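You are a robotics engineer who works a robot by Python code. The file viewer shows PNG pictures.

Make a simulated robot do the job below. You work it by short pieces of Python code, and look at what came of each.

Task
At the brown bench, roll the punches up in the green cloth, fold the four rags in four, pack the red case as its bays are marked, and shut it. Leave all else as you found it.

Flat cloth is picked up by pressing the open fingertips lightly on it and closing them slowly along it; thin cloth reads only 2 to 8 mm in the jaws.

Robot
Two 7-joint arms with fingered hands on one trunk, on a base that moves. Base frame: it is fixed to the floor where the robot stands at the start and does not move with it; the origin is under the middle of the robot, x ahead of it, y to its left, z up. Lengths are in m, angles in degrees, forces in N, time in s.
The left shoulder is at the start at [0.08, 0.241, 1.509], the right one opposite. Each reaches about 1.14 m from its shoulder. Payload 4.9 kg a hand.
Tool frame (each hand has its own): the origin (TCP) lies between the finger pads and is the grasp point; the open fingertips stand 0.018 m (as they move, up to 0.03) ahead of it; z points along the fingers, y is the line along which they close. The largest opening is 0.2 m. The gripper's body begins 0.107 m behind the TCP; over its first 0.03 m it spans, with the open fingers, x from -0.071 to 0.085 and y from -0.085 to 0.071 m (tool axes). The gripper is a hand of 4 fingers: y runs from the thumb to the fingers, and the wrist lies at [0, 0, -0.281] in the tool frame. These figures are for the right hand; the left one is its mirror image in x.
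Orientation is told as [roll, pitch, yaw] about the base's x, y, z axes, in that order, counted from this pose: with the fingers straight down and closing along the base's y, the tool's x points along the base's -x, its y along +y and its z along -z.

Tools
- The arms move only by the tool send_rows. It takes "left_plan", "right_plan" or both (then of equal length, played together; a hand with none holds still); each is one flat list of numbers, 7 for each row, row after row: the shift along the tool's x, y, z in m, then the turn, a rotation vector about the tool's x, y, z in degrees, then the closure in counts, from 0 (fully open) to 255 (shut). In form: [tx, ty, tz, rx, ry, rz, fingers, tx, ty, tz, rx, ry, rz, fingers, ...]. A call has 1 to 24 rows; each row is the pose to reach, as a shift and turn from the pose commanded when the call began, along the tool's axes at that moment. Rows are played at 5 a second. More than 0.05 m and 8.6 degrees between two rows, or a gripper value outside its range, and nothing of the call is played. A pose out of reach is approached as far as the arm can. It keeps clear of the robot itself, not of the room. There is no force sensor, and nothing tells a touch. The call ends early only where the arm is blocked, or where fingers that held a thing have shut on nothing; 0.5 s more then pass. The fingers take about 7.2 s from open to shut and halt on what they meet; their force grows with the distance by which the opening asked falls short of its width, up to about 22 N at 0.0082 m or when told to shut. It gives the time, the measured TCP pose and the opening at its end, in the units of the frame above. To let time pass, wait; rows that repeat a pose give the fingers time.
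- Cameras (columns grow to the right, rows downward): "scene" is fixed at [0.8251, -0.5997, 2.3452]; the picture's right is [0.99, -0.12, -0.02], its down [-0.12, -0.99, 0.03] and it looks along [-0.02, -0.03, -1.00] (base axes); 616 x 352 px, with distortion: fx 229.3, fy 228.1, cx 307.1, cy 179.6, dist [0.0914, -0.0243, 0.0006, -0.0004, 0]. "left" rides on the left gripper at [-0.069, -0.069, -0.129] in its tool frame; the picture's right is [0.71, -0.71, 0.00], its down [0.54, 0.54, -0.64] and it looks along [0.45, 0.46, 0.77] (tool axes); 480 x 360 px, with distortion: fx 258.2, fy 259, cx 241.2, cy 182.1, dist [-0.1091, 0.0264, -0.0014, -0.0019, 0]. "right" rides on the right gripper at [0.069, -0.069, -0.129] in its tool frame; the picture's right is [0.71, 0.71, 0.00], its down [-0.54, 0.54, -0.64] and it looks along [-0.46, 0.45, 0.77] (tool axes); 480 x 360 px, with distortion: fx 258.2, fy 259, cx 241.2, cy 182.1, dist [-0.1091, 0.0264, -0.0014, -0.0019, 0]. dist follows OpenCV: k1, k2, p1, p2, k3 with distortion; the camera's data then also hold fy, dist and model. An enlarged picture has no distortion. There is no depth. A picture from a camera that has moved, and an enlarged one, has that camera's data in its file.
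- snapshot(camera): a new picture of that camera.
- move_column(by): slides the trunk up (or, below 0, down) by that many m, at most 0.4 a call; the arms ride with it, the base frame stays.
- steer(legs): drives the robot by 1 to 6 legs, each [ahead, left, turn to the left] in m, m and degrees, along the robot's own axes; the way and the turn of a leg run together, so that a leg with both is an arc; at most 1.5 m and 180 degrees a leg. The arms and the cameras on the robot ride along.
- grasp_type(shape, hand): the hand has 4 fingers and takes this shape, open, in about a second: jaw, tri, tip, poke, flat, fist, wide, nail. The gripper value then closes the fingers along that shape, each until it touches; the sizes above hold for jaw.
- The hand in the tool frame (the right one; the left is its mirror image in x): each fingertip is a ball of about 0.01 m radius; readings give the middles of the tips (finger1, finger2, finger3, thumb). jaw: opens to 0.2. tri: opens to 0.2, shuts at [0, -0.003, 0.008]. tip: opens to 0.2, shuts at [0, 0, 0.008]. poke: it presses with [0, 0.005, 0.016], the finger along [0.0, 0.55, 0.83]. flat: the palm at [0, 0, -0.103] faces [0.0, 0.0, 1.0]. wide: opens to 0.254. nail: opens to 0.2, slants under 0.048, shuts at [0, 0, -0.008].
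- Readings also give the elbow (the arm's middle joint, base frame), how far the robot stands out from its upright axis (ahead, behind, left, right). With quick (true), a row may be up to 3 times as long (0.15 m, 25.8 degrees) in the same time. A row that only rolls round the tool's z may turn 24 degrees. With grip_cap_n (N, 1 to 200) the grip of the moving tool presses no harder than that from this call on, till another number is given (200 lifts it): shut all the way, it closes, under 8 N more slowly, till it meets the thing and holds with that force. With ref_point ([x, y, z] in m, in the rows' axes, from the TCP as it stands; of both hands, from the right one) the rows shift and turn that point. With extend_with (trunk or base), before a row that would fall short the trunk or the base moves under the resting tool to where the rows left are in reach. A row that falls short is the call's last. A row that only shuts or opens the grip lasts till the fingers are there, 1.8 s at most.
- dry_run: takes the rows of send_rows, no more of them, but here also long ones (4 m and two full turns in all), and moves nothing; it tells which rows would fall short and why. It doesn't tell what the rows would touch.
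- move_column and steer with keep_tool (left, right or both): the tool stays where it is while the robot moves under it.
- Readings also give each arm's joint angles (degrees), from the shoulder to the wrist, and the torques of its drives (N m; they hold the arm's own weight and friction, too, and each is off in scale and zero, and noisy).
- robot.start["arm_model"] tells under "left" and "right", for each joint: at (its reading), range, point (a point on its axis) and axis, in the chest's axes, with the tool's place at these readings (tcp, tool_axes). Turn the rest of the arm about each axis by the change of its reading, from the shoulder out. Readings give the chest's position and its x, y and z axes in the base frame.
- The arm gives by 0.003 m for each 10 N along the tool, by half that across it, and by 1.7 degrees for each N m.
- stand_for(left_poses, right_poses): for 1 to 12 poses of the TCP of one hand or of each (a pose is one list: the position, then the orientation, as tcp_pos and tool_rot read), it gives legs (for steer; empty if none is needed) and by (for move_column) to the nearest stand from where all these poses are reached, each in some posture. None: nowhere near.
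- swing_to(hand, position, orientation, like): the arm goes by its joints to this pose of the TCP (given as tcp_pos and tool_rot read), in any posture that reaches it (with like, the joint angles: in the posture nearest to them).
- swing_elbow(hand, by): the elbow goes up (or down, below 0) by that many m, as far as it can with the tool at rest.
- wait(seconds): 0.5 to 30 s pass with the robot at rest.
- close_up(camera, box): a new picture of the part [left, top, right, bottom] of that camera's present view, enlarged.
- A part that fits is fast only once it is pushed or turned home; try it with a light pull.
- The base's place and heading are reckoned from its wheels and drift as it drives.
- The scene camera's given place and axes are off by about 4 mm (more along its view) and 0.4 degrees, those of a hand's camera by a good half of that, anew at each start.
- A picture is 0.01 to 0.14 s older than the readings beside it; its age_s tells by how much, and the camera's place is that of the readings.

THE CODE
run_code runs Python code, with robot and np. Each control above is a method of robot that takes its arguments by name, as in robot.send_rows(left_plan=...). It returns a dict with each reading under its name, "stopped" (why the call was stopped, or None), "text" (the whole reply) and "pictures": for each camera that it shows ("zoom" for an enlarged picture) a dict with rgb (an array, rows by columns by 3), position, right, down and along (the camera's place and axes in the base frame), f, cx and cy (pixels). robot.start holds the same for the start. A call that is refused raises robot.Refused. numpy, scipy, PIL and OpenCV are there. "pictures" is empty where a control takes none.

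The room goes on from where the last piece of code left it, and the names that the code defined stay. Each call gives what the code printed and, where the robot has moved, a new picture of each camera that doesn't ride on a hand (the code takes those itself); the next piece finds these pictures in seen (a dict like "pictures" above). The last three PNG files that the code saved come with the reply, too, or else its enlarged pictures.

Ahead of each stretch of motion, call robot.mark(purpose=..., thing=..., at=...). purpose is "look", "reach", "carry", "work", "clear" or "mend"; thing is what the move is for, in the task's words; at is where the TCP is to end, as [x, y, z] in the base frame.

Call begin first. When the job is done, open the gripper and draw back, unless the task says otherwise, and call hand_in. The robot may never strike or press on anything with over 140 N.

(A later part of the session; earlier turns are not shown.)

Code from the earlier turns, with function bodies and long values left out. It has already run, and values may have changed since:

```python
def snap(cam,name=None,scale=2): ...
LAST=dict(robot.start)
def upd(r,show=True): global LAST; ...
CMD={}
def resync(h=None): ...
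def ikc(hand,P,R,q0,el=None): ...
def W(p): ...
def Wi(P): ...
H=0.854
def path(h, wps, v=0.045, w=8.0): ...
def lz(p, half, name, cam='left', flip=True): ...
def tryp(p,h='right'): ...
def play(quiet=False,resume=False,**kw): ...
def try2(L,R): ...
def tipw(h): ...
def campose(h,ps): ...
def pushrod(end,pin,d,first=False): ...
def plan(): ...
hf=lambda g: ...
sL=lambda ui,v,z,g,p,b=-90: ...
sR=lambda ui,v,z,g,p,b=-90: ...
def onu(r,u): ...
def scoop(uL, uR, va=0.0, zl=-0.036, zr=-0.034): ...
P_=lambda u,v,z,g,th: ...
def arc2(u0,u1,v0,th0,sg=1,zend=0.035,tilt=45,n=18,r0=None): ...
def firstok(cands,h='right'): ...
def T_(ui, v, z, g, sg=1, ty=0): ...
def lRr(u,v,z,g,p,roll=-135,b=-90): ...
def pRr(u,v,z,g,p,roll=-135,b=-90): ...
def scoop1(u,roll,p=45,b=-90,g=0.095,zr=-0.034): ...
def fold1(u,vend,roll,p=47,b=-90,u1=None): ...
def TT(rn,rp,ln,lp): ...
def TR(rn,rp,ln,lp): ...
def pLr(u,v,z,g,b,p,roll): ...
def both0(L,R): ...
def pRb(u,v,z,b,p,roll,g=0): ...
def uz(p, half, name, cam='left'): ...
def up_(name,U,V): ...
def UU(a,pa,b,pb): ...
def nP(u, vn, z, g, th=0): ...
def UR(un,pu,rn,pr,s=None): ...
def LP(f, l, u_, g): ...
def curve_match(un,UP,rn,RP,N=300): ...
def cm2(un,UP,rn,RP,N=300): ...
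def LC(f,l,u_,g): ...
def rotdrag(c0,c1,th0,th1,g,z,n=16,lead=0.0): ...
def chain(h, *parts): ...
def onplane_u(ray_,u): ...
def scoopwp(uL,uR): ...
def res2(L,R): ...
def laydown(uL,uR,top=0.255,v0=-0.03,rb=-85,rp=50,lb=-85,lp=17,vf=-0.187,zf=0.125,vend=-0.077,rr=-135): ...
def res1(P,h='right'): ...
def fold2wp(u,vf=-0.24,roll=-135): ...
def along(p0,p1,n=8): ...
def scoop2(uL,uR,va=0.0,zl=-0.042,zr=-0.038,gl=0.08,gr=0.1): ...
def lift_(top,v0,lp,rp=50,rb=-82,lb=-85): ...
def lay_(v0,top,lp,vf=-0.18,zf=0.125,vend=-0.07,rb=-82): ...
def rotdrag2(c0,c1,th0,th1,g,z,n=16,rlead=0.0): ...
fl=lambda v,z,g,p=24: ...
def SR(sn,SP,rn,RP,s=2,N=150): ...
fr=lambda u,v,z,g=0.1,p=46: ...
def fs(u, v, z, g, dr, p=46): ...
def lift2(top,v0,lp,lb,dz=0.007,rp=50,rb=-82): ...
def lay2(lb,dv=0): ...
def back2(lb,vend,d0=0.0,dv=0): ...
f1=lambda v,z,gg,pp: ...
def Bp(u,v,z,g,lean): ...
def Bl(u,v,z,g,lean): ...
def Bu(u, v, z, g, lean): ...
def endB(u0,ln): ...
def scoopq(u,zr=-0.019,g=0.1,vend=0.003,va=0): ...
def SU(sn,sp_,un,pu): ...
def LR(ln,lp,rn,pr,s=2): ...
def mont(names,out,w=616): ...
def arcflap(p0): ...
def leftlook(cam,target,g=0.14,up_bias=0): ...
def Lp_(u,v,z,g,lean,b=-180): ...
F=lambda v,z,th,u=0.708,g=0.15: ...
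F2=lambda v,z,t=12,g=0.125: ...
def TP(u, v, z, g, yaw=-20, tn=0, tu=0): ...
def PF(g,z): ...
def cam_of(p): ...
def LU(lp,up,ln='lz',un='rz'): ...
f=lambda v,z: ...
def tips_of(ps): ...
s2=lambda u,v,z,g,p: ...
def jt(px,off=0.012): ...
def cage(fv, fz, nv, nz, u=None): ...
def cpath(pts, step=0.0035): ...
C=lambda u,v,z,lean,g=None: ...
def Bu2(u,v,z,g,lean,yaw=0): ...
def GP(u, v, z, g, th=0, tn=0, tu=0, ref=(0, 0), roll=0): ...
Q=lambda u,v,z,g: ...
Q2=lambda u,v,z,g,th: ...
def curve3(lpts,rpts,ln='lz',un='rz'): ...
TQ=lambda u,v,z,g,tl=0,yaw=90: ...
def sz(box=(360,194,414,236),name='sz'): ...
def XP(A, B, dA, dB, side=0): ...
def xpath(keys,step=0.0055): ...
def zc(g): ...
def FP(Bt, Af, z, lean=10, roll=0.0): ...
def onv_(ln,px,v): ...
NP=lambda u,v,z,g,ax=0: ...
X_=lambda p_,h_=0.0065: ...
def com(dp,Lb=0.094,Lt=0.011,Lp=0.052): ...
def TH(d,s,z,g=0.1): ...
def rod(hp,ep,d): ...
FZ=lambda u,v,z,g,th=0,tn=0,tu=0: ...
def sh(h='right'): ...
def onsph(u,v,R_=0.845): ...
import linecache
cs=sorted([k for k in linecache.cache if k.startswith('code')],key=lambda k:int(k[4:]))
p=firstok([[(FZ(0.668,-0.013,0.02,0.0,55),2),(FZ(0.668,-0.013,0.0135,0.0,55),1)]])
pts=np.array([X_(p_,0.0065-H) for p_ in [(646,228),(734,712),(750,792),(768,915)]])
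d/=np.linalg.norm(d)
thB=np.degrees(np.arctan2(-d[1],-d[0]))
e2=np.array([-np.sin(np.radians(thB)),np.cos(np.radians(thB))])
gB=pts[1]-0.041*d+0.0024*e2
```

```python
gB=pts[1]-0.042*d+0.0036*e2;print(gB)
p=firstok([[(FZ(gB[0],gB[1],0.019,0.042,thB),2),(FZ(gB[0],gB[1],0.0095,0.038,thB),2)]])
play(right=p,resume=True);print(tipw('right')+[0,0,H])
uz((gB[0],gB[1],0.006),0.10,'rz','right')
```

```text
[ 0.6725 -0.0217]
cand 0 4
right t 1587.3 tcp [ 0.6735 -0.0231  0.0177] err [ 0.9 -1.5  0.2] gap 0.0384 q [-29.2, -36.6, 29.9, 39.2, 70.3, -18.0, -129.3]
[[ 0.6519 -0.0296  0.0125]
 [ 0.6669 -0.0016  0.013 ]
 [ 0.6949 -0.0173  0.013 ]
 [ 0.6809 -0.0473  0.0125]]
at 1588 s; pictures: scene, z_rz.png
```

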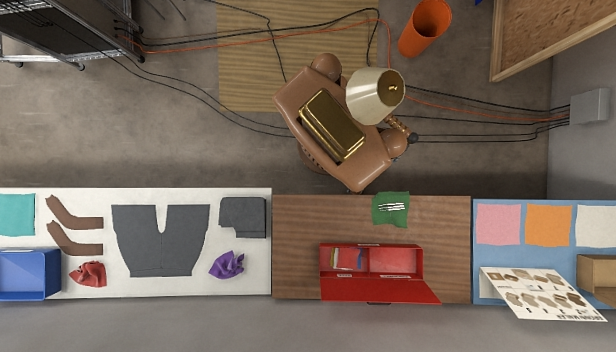

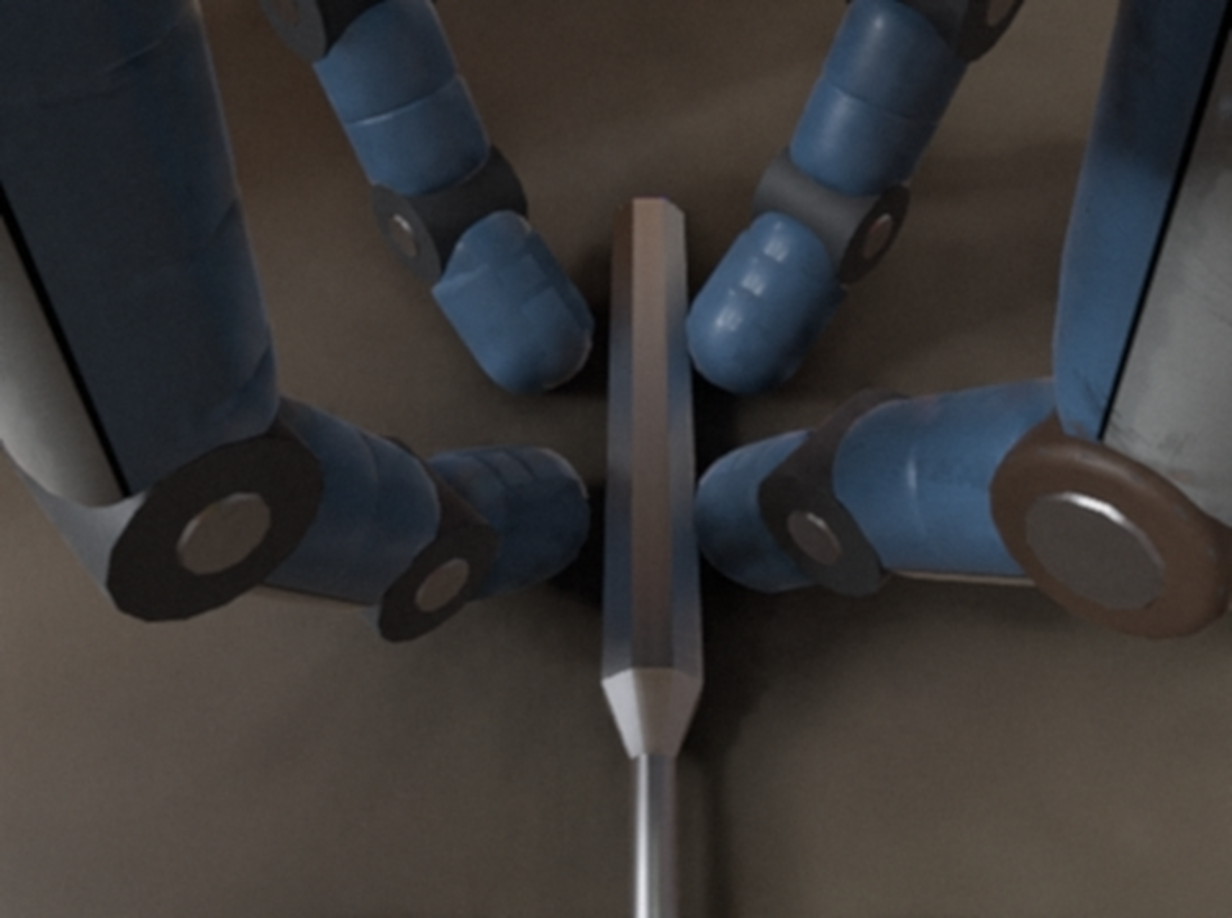

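```python
gB=pts[1]-0.030*d+0.0032*e2;print(gB)
p=firstok([[(FZ(gB[0]-0.003*d[0],gB[1]-0.003*d[1],0.015,0.038,thB),1),(FZ(gB[0],gB[1],0.0106,0.038,thB),2)]])
play(right=p,resume=True,quiet=True);print(tipw('right')+[0,0,H])
play(right=[FZ(gB[0],gB[1],0.0106,0.0,thB)],grip_cap_n=11);print(tipw('right')+[0,0,H])
uz((gB[0],gB[1],0.006),0.10,'rz0','right')
play(right=path('right',[(FZ(gB[0],gB[1],0.018,0.0,thB),3),(FZ(gB[0],gB[1],0.03,0.0,thB),2)]));print(tipw('right')+[0,0,H])
uz((gB[0],gB[1],0.026),0.10,'rz','right');lz([gB[0],gB[1],0.025],0.09,'lz')
```

```text
[ 0.6671 -0.0325]
cand 0 3
[[ 0.6413 -0.0423  0.0115]
 [ 0.6604 -0.0068  0.0119]
 [ 0.6964 -0.0262  0.0113]
 [ 0.6774 -0.0621  0.0118]]
right t 1590.1 tcp [ 0.6678 -0.0337  0.0194] err [ 0.6 -1.3  0.8] gap 0.0234 q [-29.0, -36.6, 30.7, 37.9, 74.2, -18.1, -134.2]
[[ 0.6515 -0.0355  0.0149]
 [ 0.6609 -0.0202  0.0146]
 [ 0.6835 -0.0311  0.0132]
 [ 0.6723 -0.0508  0.0125]]
right t 1591.5 tcp [ 0.6671 -0.0332  0.0382] err [-0.1 -0.7  0.2] gap 0.0228 q [-26.4, -41.0, 27.7, 46.7, 63.4, -19.5, -121.5]
[[ 0.6514 -0.0352  0.0321]
 [ 0.6603 -0.0188  0.0327]
 [ 0.6827 -0.0306  0.032 ]
 [ 0.6717 -0.0487  0.0336]]
at 1592 s; pictures: scene, z_rz0.png, z_rz.png, z_lz.png
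```

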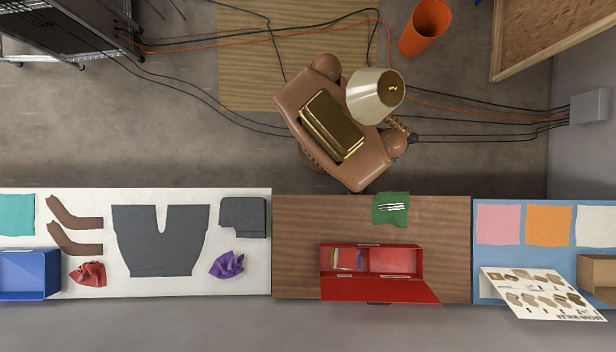

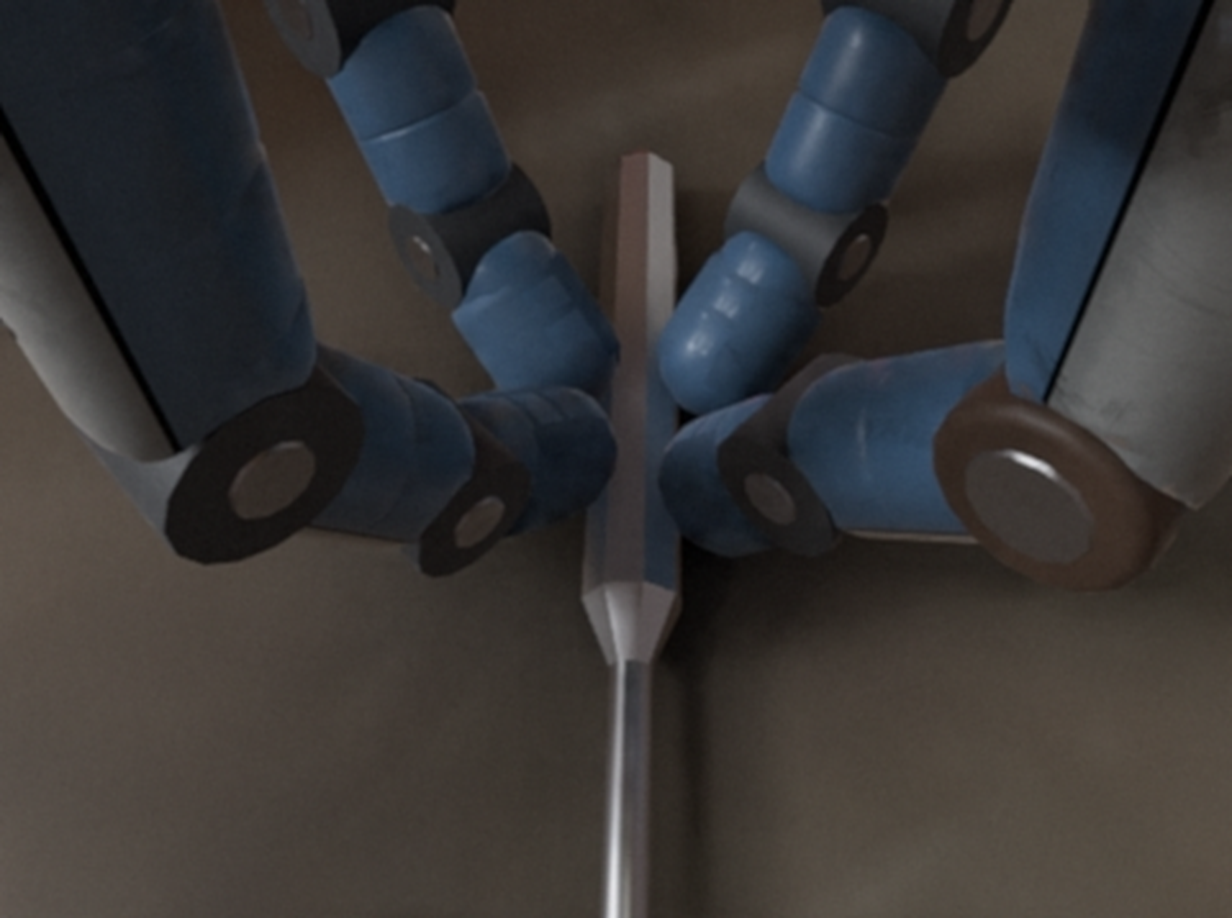

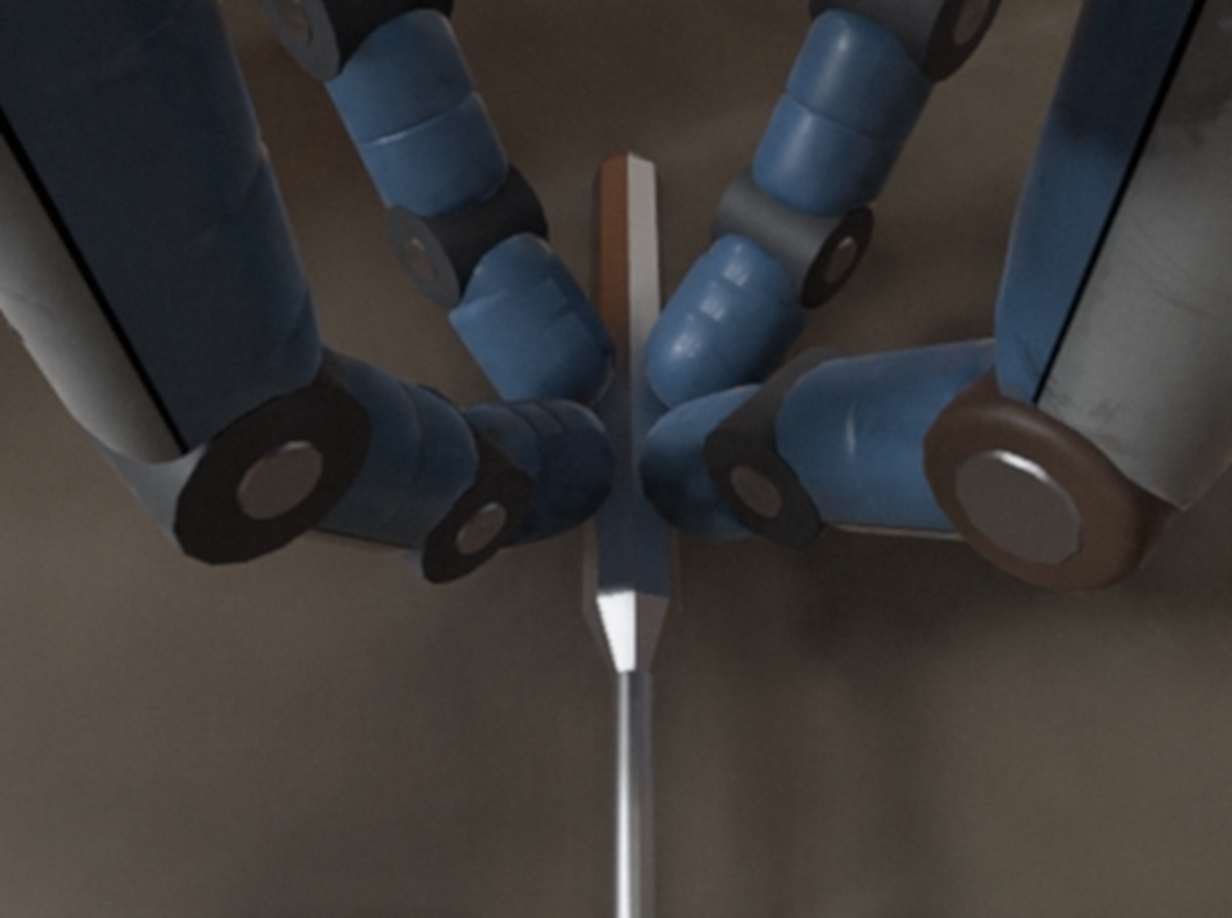

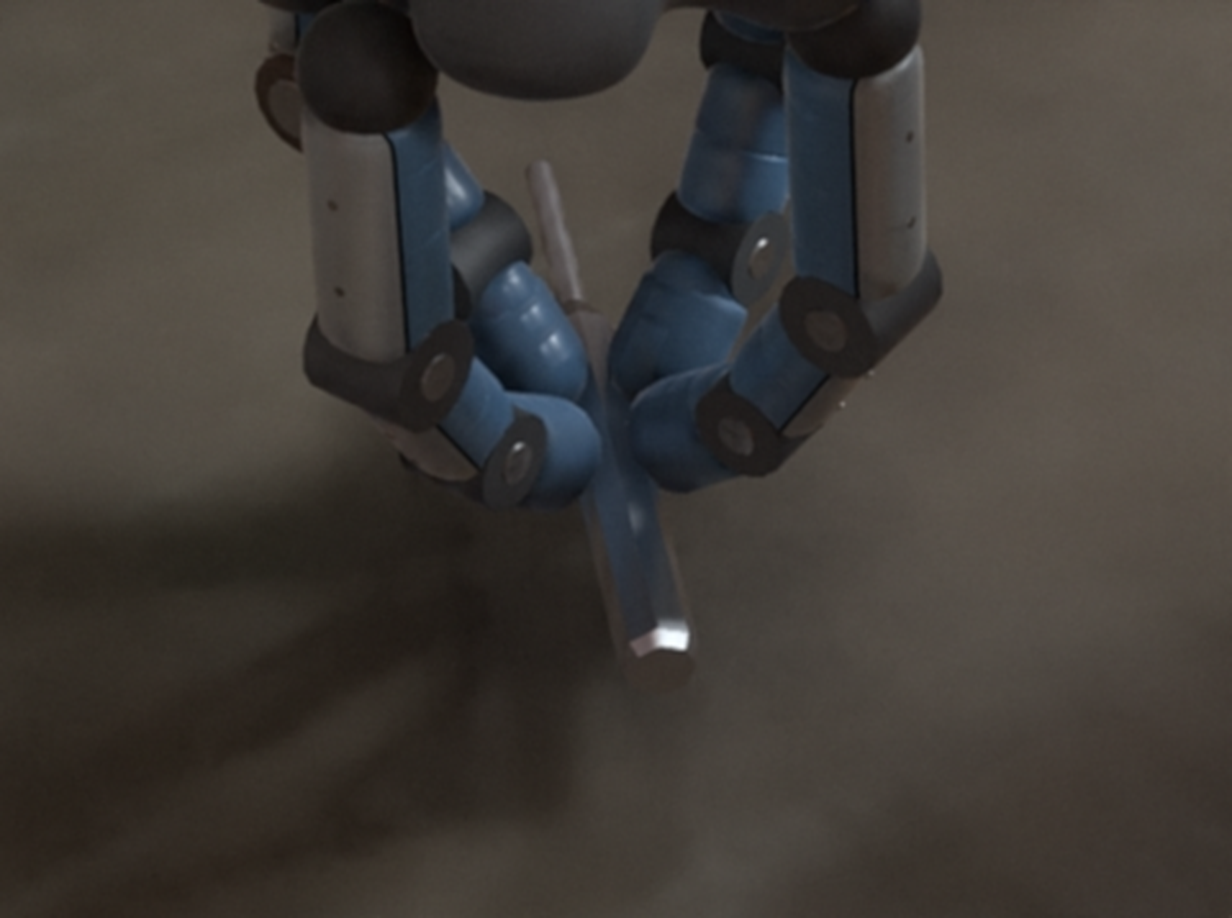

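```python
print(sh()[[1,3,5]].round(3))
for u_,v_,z_,t_ in [(0.70,0.06,0.03,52),(0.73,0.09,0.03,45),(0.78,0.10,0.03,40),(0.82,0.12,0.03,35),(0.85,0.14,0.03,30)]:
    q=np.array(LAST['right_joint angles'])
    for ps in path('right',[FZ(u_,v_,z_,0.0,t_)]):
        q,e,a,E=ikc('right',ps[0],ps[1],q)
    print((u_,v_,z_),q.round(),round(e,3),E.round(3),'base dist',np.hypot(u_-0.425,v_-0.417).round(3))
print(LAST['left_tcp_pos'],Wi(np.array(LAST['left_tcp_pos'])),sh('left')[[1,3,5]].round(3),tipw('left')+[0,0,H])
```

```text
[[ 0.631  0.307  1.077]
 [ 0.553  0.049  0.718]
 [ 0.663 -0.024  0.324]]
(0.7, 0.06, 0.03) [-17. -36.  30.  55.  40. -29. -98.] 0.0 [0.558 0.091 0.697] base dist 0.451
(0.73, 0.09, 0.03) [-15. -33.  32.  57.  34. -33. -89.] 0.0 [0.562 0.111 0.685] base dist 0.447
(0.78, 0.1, 0.03) [-21. -30.  38.  56.  33. -36. -84.] 0.0 [0.594 0.119 0.675] base dist 0.476
(0.82, 0.12, 0.03) [-25. -26.  43.  54.  31. -38. -78.] 0.0 [0.618 0.135 0.665] base dist 0.494
(0.85, 0.14, 0.03) [-28. -23.  48.  53.  28. -41. -73.] 0.0 [0.636 0.153 0.656] base dist 0.507
[1.5446, -0.4792, 0.4112] [0.9222 0.3493 0.4112] [[0.308 0.664 1.073]
 [0.616 0.644 0.747]
 [0.948 0.402 0.689]] [[0.9106 0.4566 0.3895]
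 [0.8122 0.339  0.4168]
 [0.9312 0.2393 0.4168]
 [1.0293 0.3569 0.3905]]
at 1592 s; pictures: none, as the robot has not moved
```

```python
robot.mark(purpose='carry',thing='fallen punch',at=list(W(np.array([0.772,-0.075,H+0.035]))))
p=firstok([[(FZ(0.735,0.11,0.03,0.0,45),6)]]);play(right=p);print(sh()[[1,3,5]].round(3))
assert sh()[3][1]>0.10
r=upd(robot.move_column(by=0.4));resync();CMD['right'][2]=255;print(r['stopped'],sh()[[1,3,5]].round(3),LAST['right_finger_gap'])
r=upd(robot.move_column(by=0.102));resync();CMD['right'][2]=255;print(r['stopped'],sh()[[1,3,5]].round(3),Wi(LAST['right_tcp_pos']).round(3),LAST['right_finger_gap'],LAST['trunk travel left (down, up)'])
uz(Wi(LAST['right_tcp_pos']),0.12,'rz','right')
```

```text
cand 0 6
right t 1593.4 tcp [0.7361 0.1097 0.0382] err [ 1.1 -0.4  0.2] gap 0.0222 q [-11.6, -32.4, 29.4, 60.8, 27.3, -34.9, -84.7]
[[0.632 0.307 1.077]
 [0.525 0.122 0.682]
 [0.733 0.119 0.323]]
None [[0.633 0.307 1.476]
 [0.525 0.122 1.081]
 [0.733 0.119 0.722]] 0.0231
None [[0.633 0.307 1.578]
 [0.526 0.124 1.183]
 [0.734 0.119 0.824]] [0.737 0.11  0.539] 0.0228 [-0.596, 0.244]
at 1601 s; pictures: scene, z_rz.png
```

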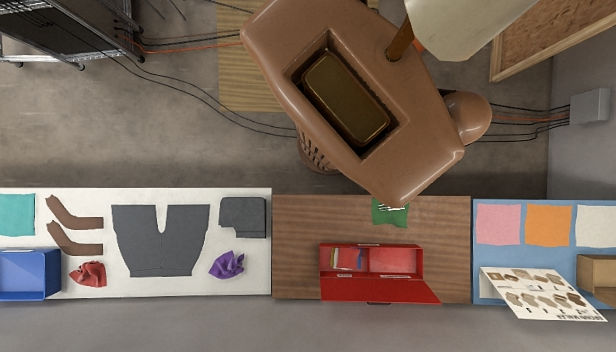

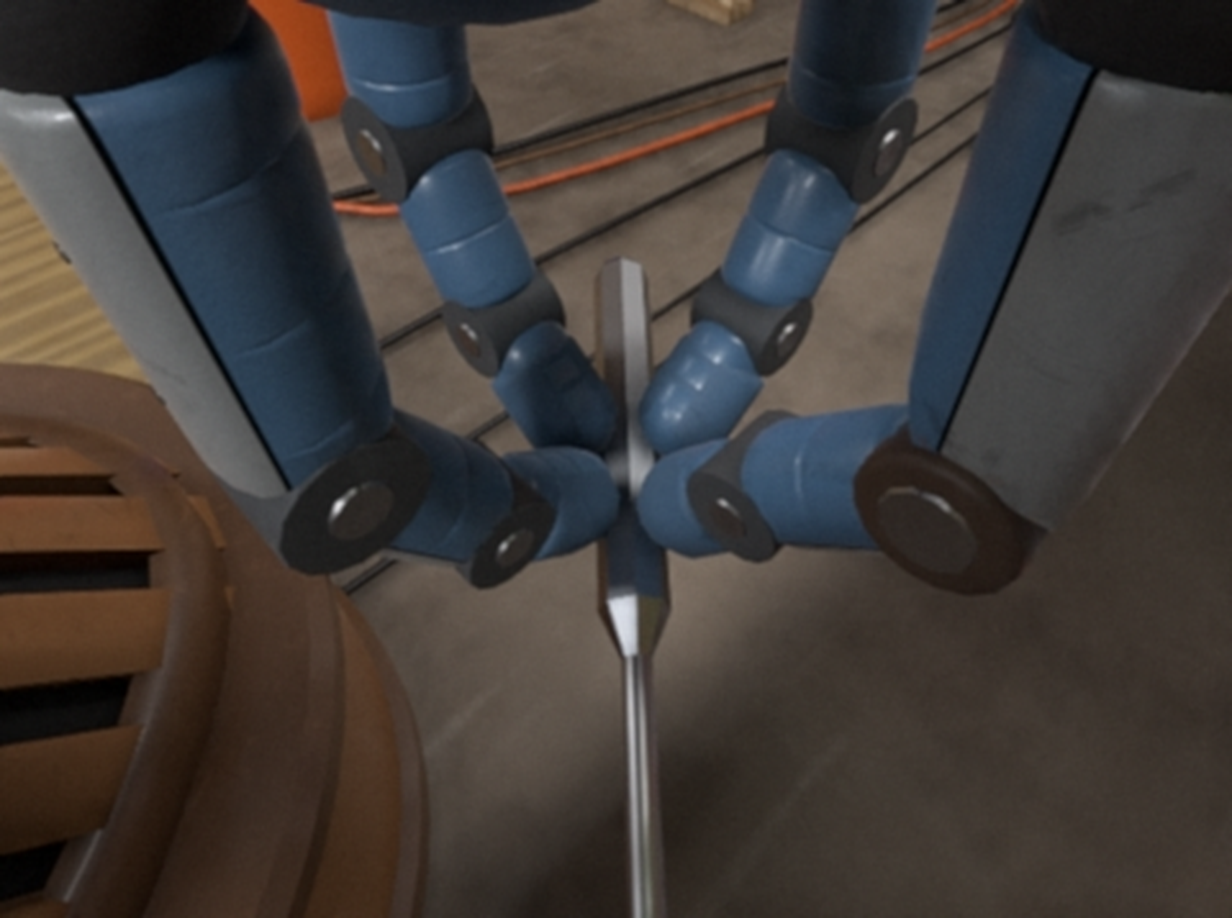

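```python
wp=[FZ(0.75,0.14,0.62,0.0,32),FZ(0.77,0.14,0.76,0.0,15),GP(0.78,0.125,0.055,0.0,8),GP(0.772,0.0,0.075,0.0,4,8),GP(0.768,-0.078,0.062,0.0,3.5,8)]
pr=path('right',wp);print(len(pr),tryp(pr))
pl=path('left',[(leftlook((1.0,0.35,0.14),(0.76,-0.10,0.0),0.2),6)])
pl=[CMD['left']]*(len(pr)-len(pl))+pl
if try2(pl,pr):
    play(right=pr,left=pl)
    uz([0.77,-0.08,H+0.015],0.13,'rz','right');lz([0.76,-0.09,H+0.02],0.16,'lz')
```

```text
16 True
left t 1604.5 tcp [0.9275 0.2139 0.9441] err [-1.2  0.2  0.4] gap 0.1998 q [-54.2, 48.0, -36.3, 34.0, 62.3, -76.9, -139.2]
right t 1604.5 tcp [ 0.7664 -0.076   0.926 ] err [-1.5  1.1  2.1] gap 0.0228 q [7.8, -53.8, 53.1, 118.9, 32.4, -79.8, -57.8]
at 1604 s; pictures: scene, z_rz.png, z_lz.png
```

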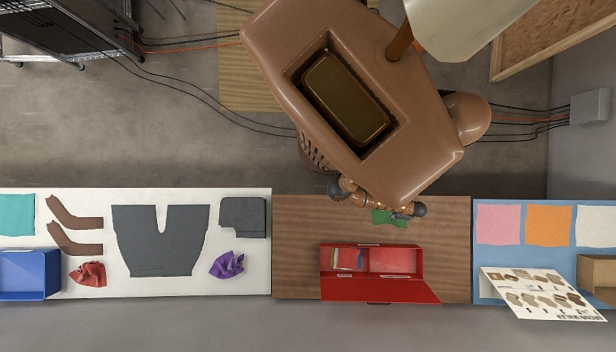

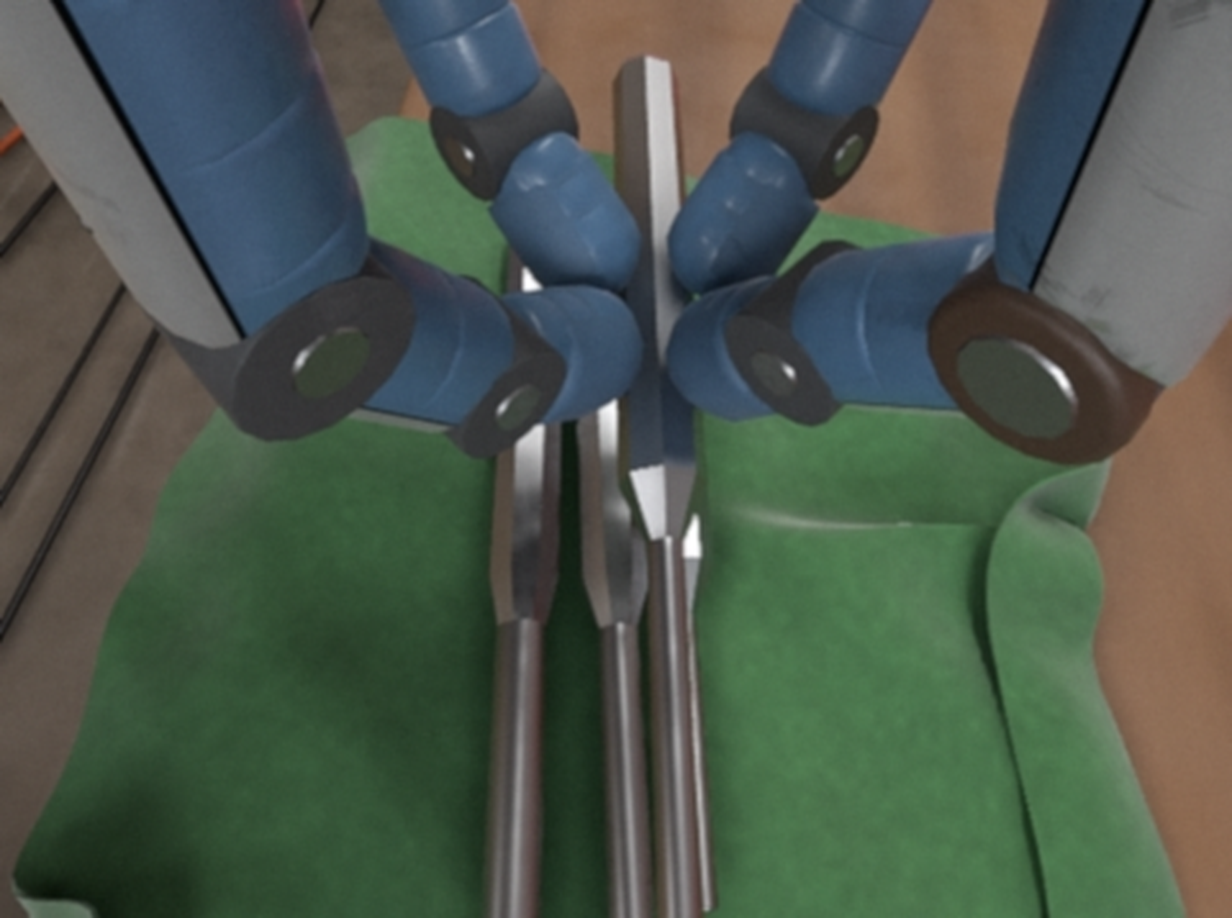

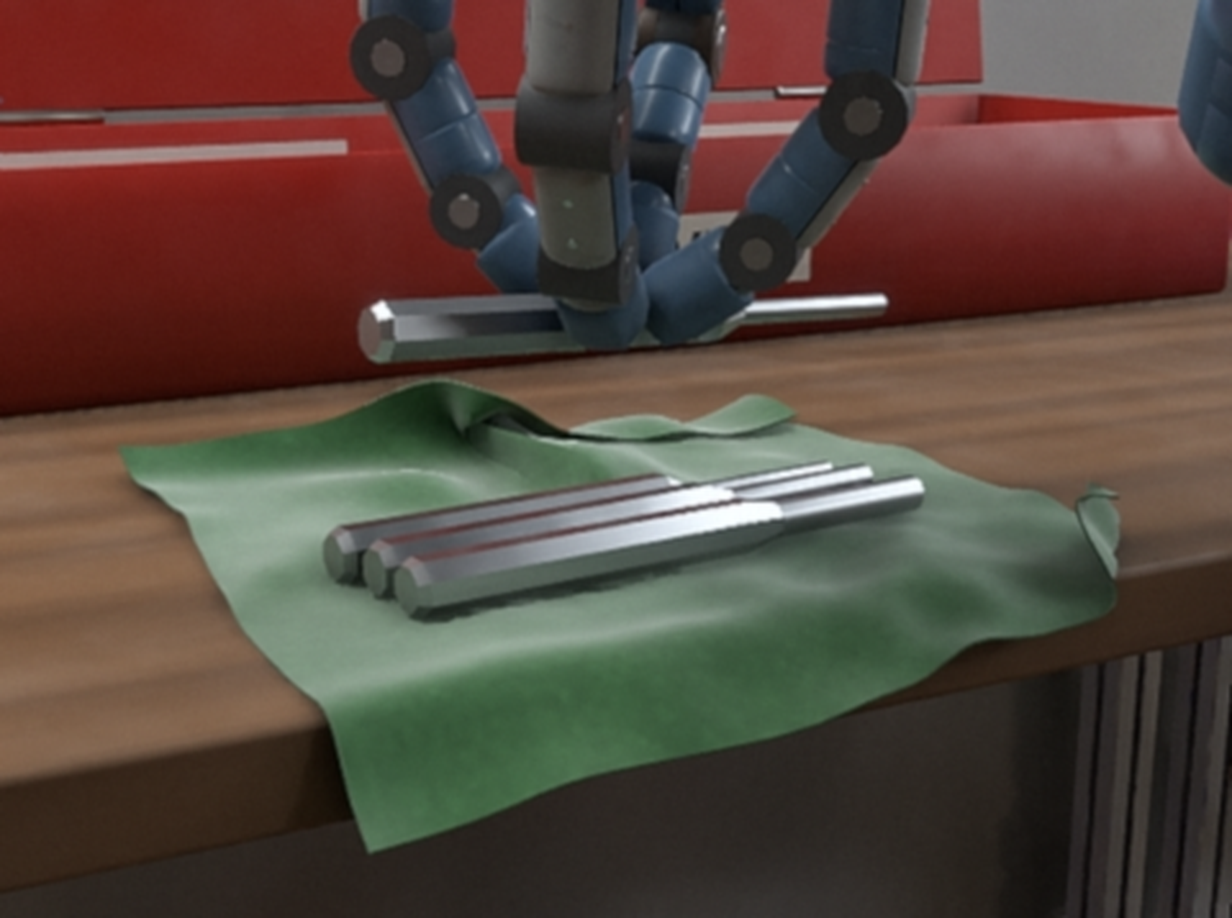

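```python
for nm,ps,h in [('A',[(528,430),(522,585),(520,622),(514,900)],0.006),('mid',[(603,430),(614,585),(618,625),(627,900)],0.006),('far',[(690,560),(703,900)],0.006),('held',[(646,75),(664,475),(667,540),(674,900)],0.058)]:
    print(nm,[X_(p_,h).round(4).tolist() for p_ in ps])
print(tipw('right'))
for p_ in [(590,232),(722,232),(585,355),(725,352)]:print(X_(p_,0.066))
```

```text
A [[0.7732, -0.0591], [0.7374, -0.0629], [0.7299, -0.0635], [0.684, -0.0692]]
mid [[0.7757, -0.0765], [0.7396, -0.082], [0.7315, -0.0835], [0.6854, -0.0887]]
far [[0.7469, -0.0981], [0.6864, -0.102]]
held [[0.8431, -0.075], [0.7395, -0.0841], [0.7282, -0.0851], [0.6808, -0.0881]]
[[ 0.7555 -0.0656  0.0643]
 [ 0.7751 -0.0635  0.0647]
 [ 0.7784 -0.0884  0.069 ]
 [ 0.755  -0.0892  0.0696]]
[ 0.784  -0.0664]
[ 0.7888 -0.0922]
[ 0.756  -0.0683]
[ 0.7605 -0.0928]
at 1604 s; pictures: none, as the robot has not moved
```

```python
wp=[(GP(0.768,-0.0665,0.035,0.0,6,3),3),(GP(0.768,-0.0665,0.0215,0.0,6,3),2)]
p=firstok([wp]);play(right=p,resume=True)
uz([0.775,-0.075,H+0.015],0.11,'rz0','right')
play(right=[GP(0.768,-0.0665,0.0235,0.034,6,3)],resume=True)
uz([0.775,-0.075,H+0.015],0.11,'rz','right');lz([0.76,-0.09,H+0.02],0.14,'lz')
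```

```text
cand 0 5
right t 1606.7 tcp [ 0.7661 -0.0656  0.8847] err [-1.7  0.7  1.2] gap 0.0225 q [6.2, -52.7, 52.3, 112.6, 37.0, -76.2, -62.5]
right t 1607.4 tcp [ 0.7661 -0.0659  0.887 ] err [-1.8  0.4  1.5] gap 0.0258 q [6.2, -52.8, 52.5, 112.8, 37.2, -76.4, -62.5]
at 1608 s; pictures: scene, z_rz0.png, z_rz.png, z_lz.png
```

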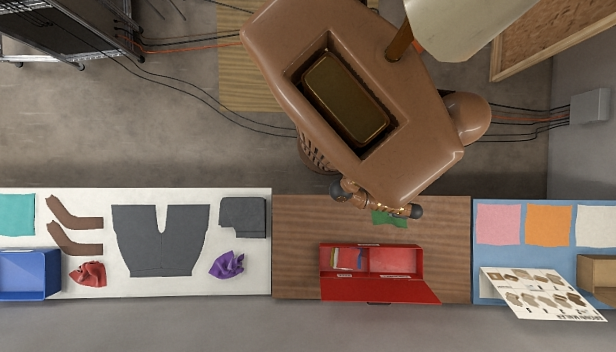

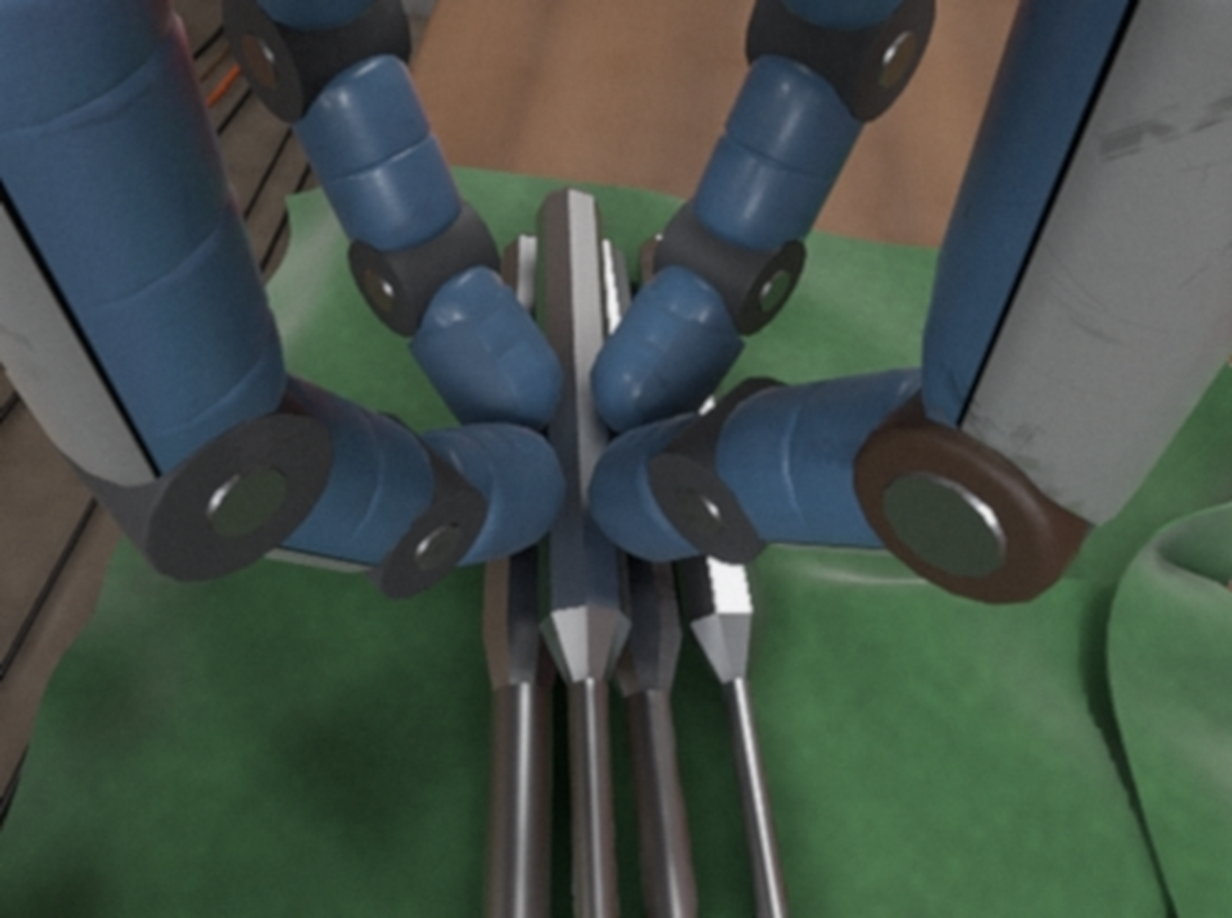

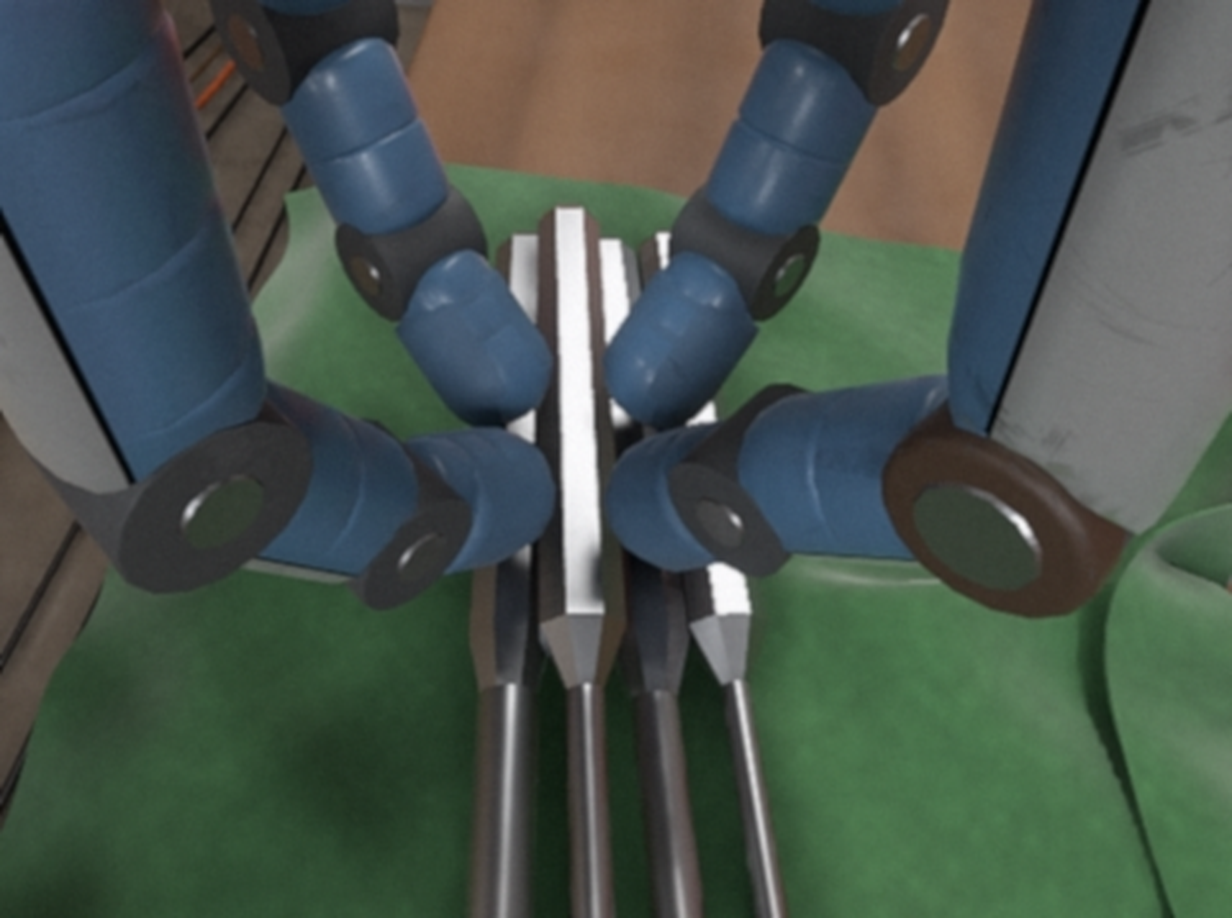

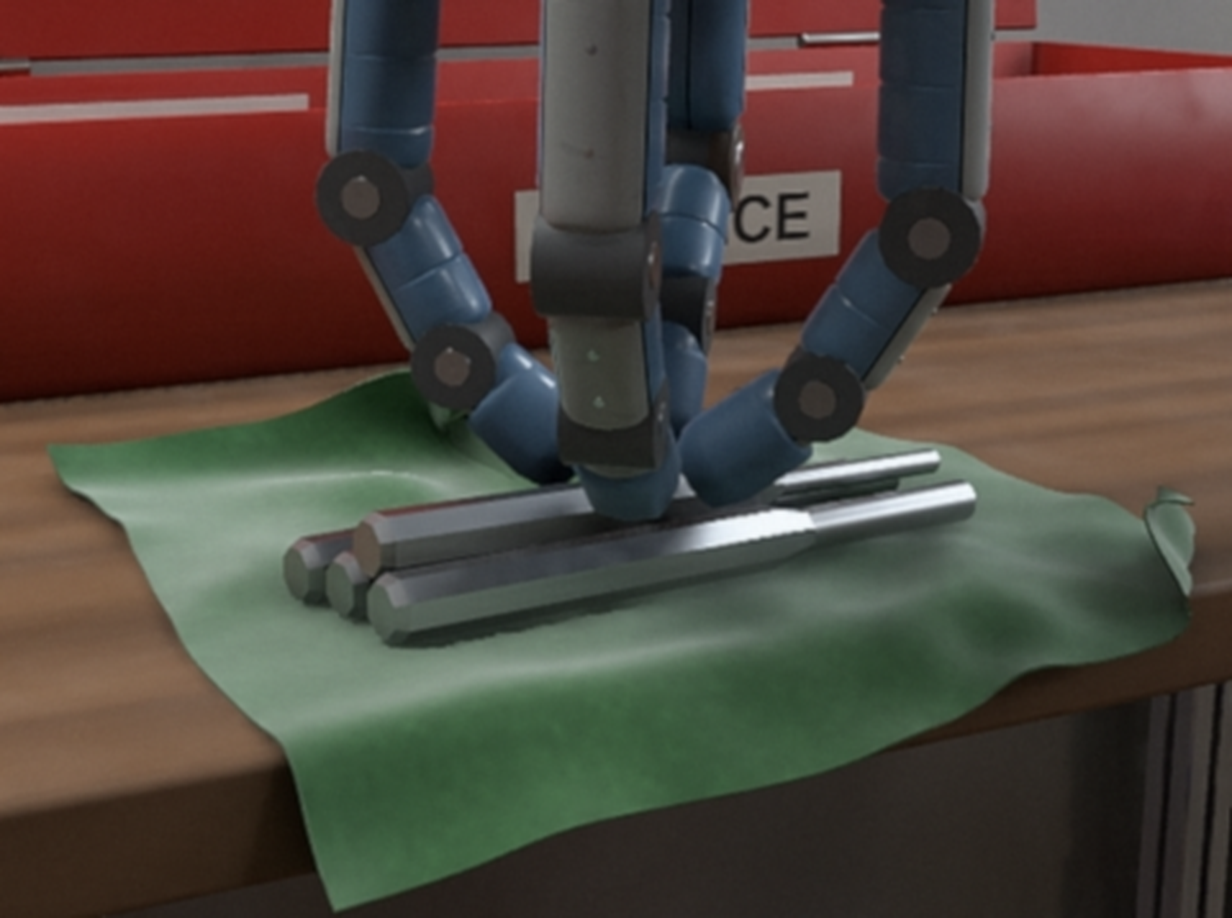

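```python
robot.mark(purpose='clear',thing='punches',at=W([0.768,-0.05,H+0.08]).tolist())
play(right=path('right',[(GP(0.768,-0.0665,0.036,0.032,6,3),2),(GP(0.768,-0.045,0.085,0.055,4,15),2)]),resume=True)
uz([0.755,-0.09,H+0.01],0.2,'rz','right');lz([0.76,-0.08,H+0.01],0.15,'lz');snap('right','r')
hits=[k for k in cs if 'lRr(' in ''.join(linecache.cache[k][2])];print(hits)
hits=[k for k in cs if 'cpath(' in ''.join(linecache.cache[k][2])];print(hits)
```

```text
right t 1609.4 tcp [ 0.7653 -0.0411  0.9485] err [-2.3  2.1  1.8] gap 0.0564 q [11.4, -54.5, 45.8, 127.5, 20.7, -82.4, -51.3]
['code262', 'code263', 'code267', 'code329', 'code334', 'code337', 'code338', 'code341', 'code362', 'code365', 'code367', 'code379', 'code392', 'code394', 'code395', 'code398', 'code413', 'code419', 'code424', 'code474', 'code478', 'code513', 'code519', 'code520', 'code524']
['code529', 'code530', 'code531', 'code533']
at 1609 s; pictures: scene, z_rz.png, z_lz.png, s_r.png
```

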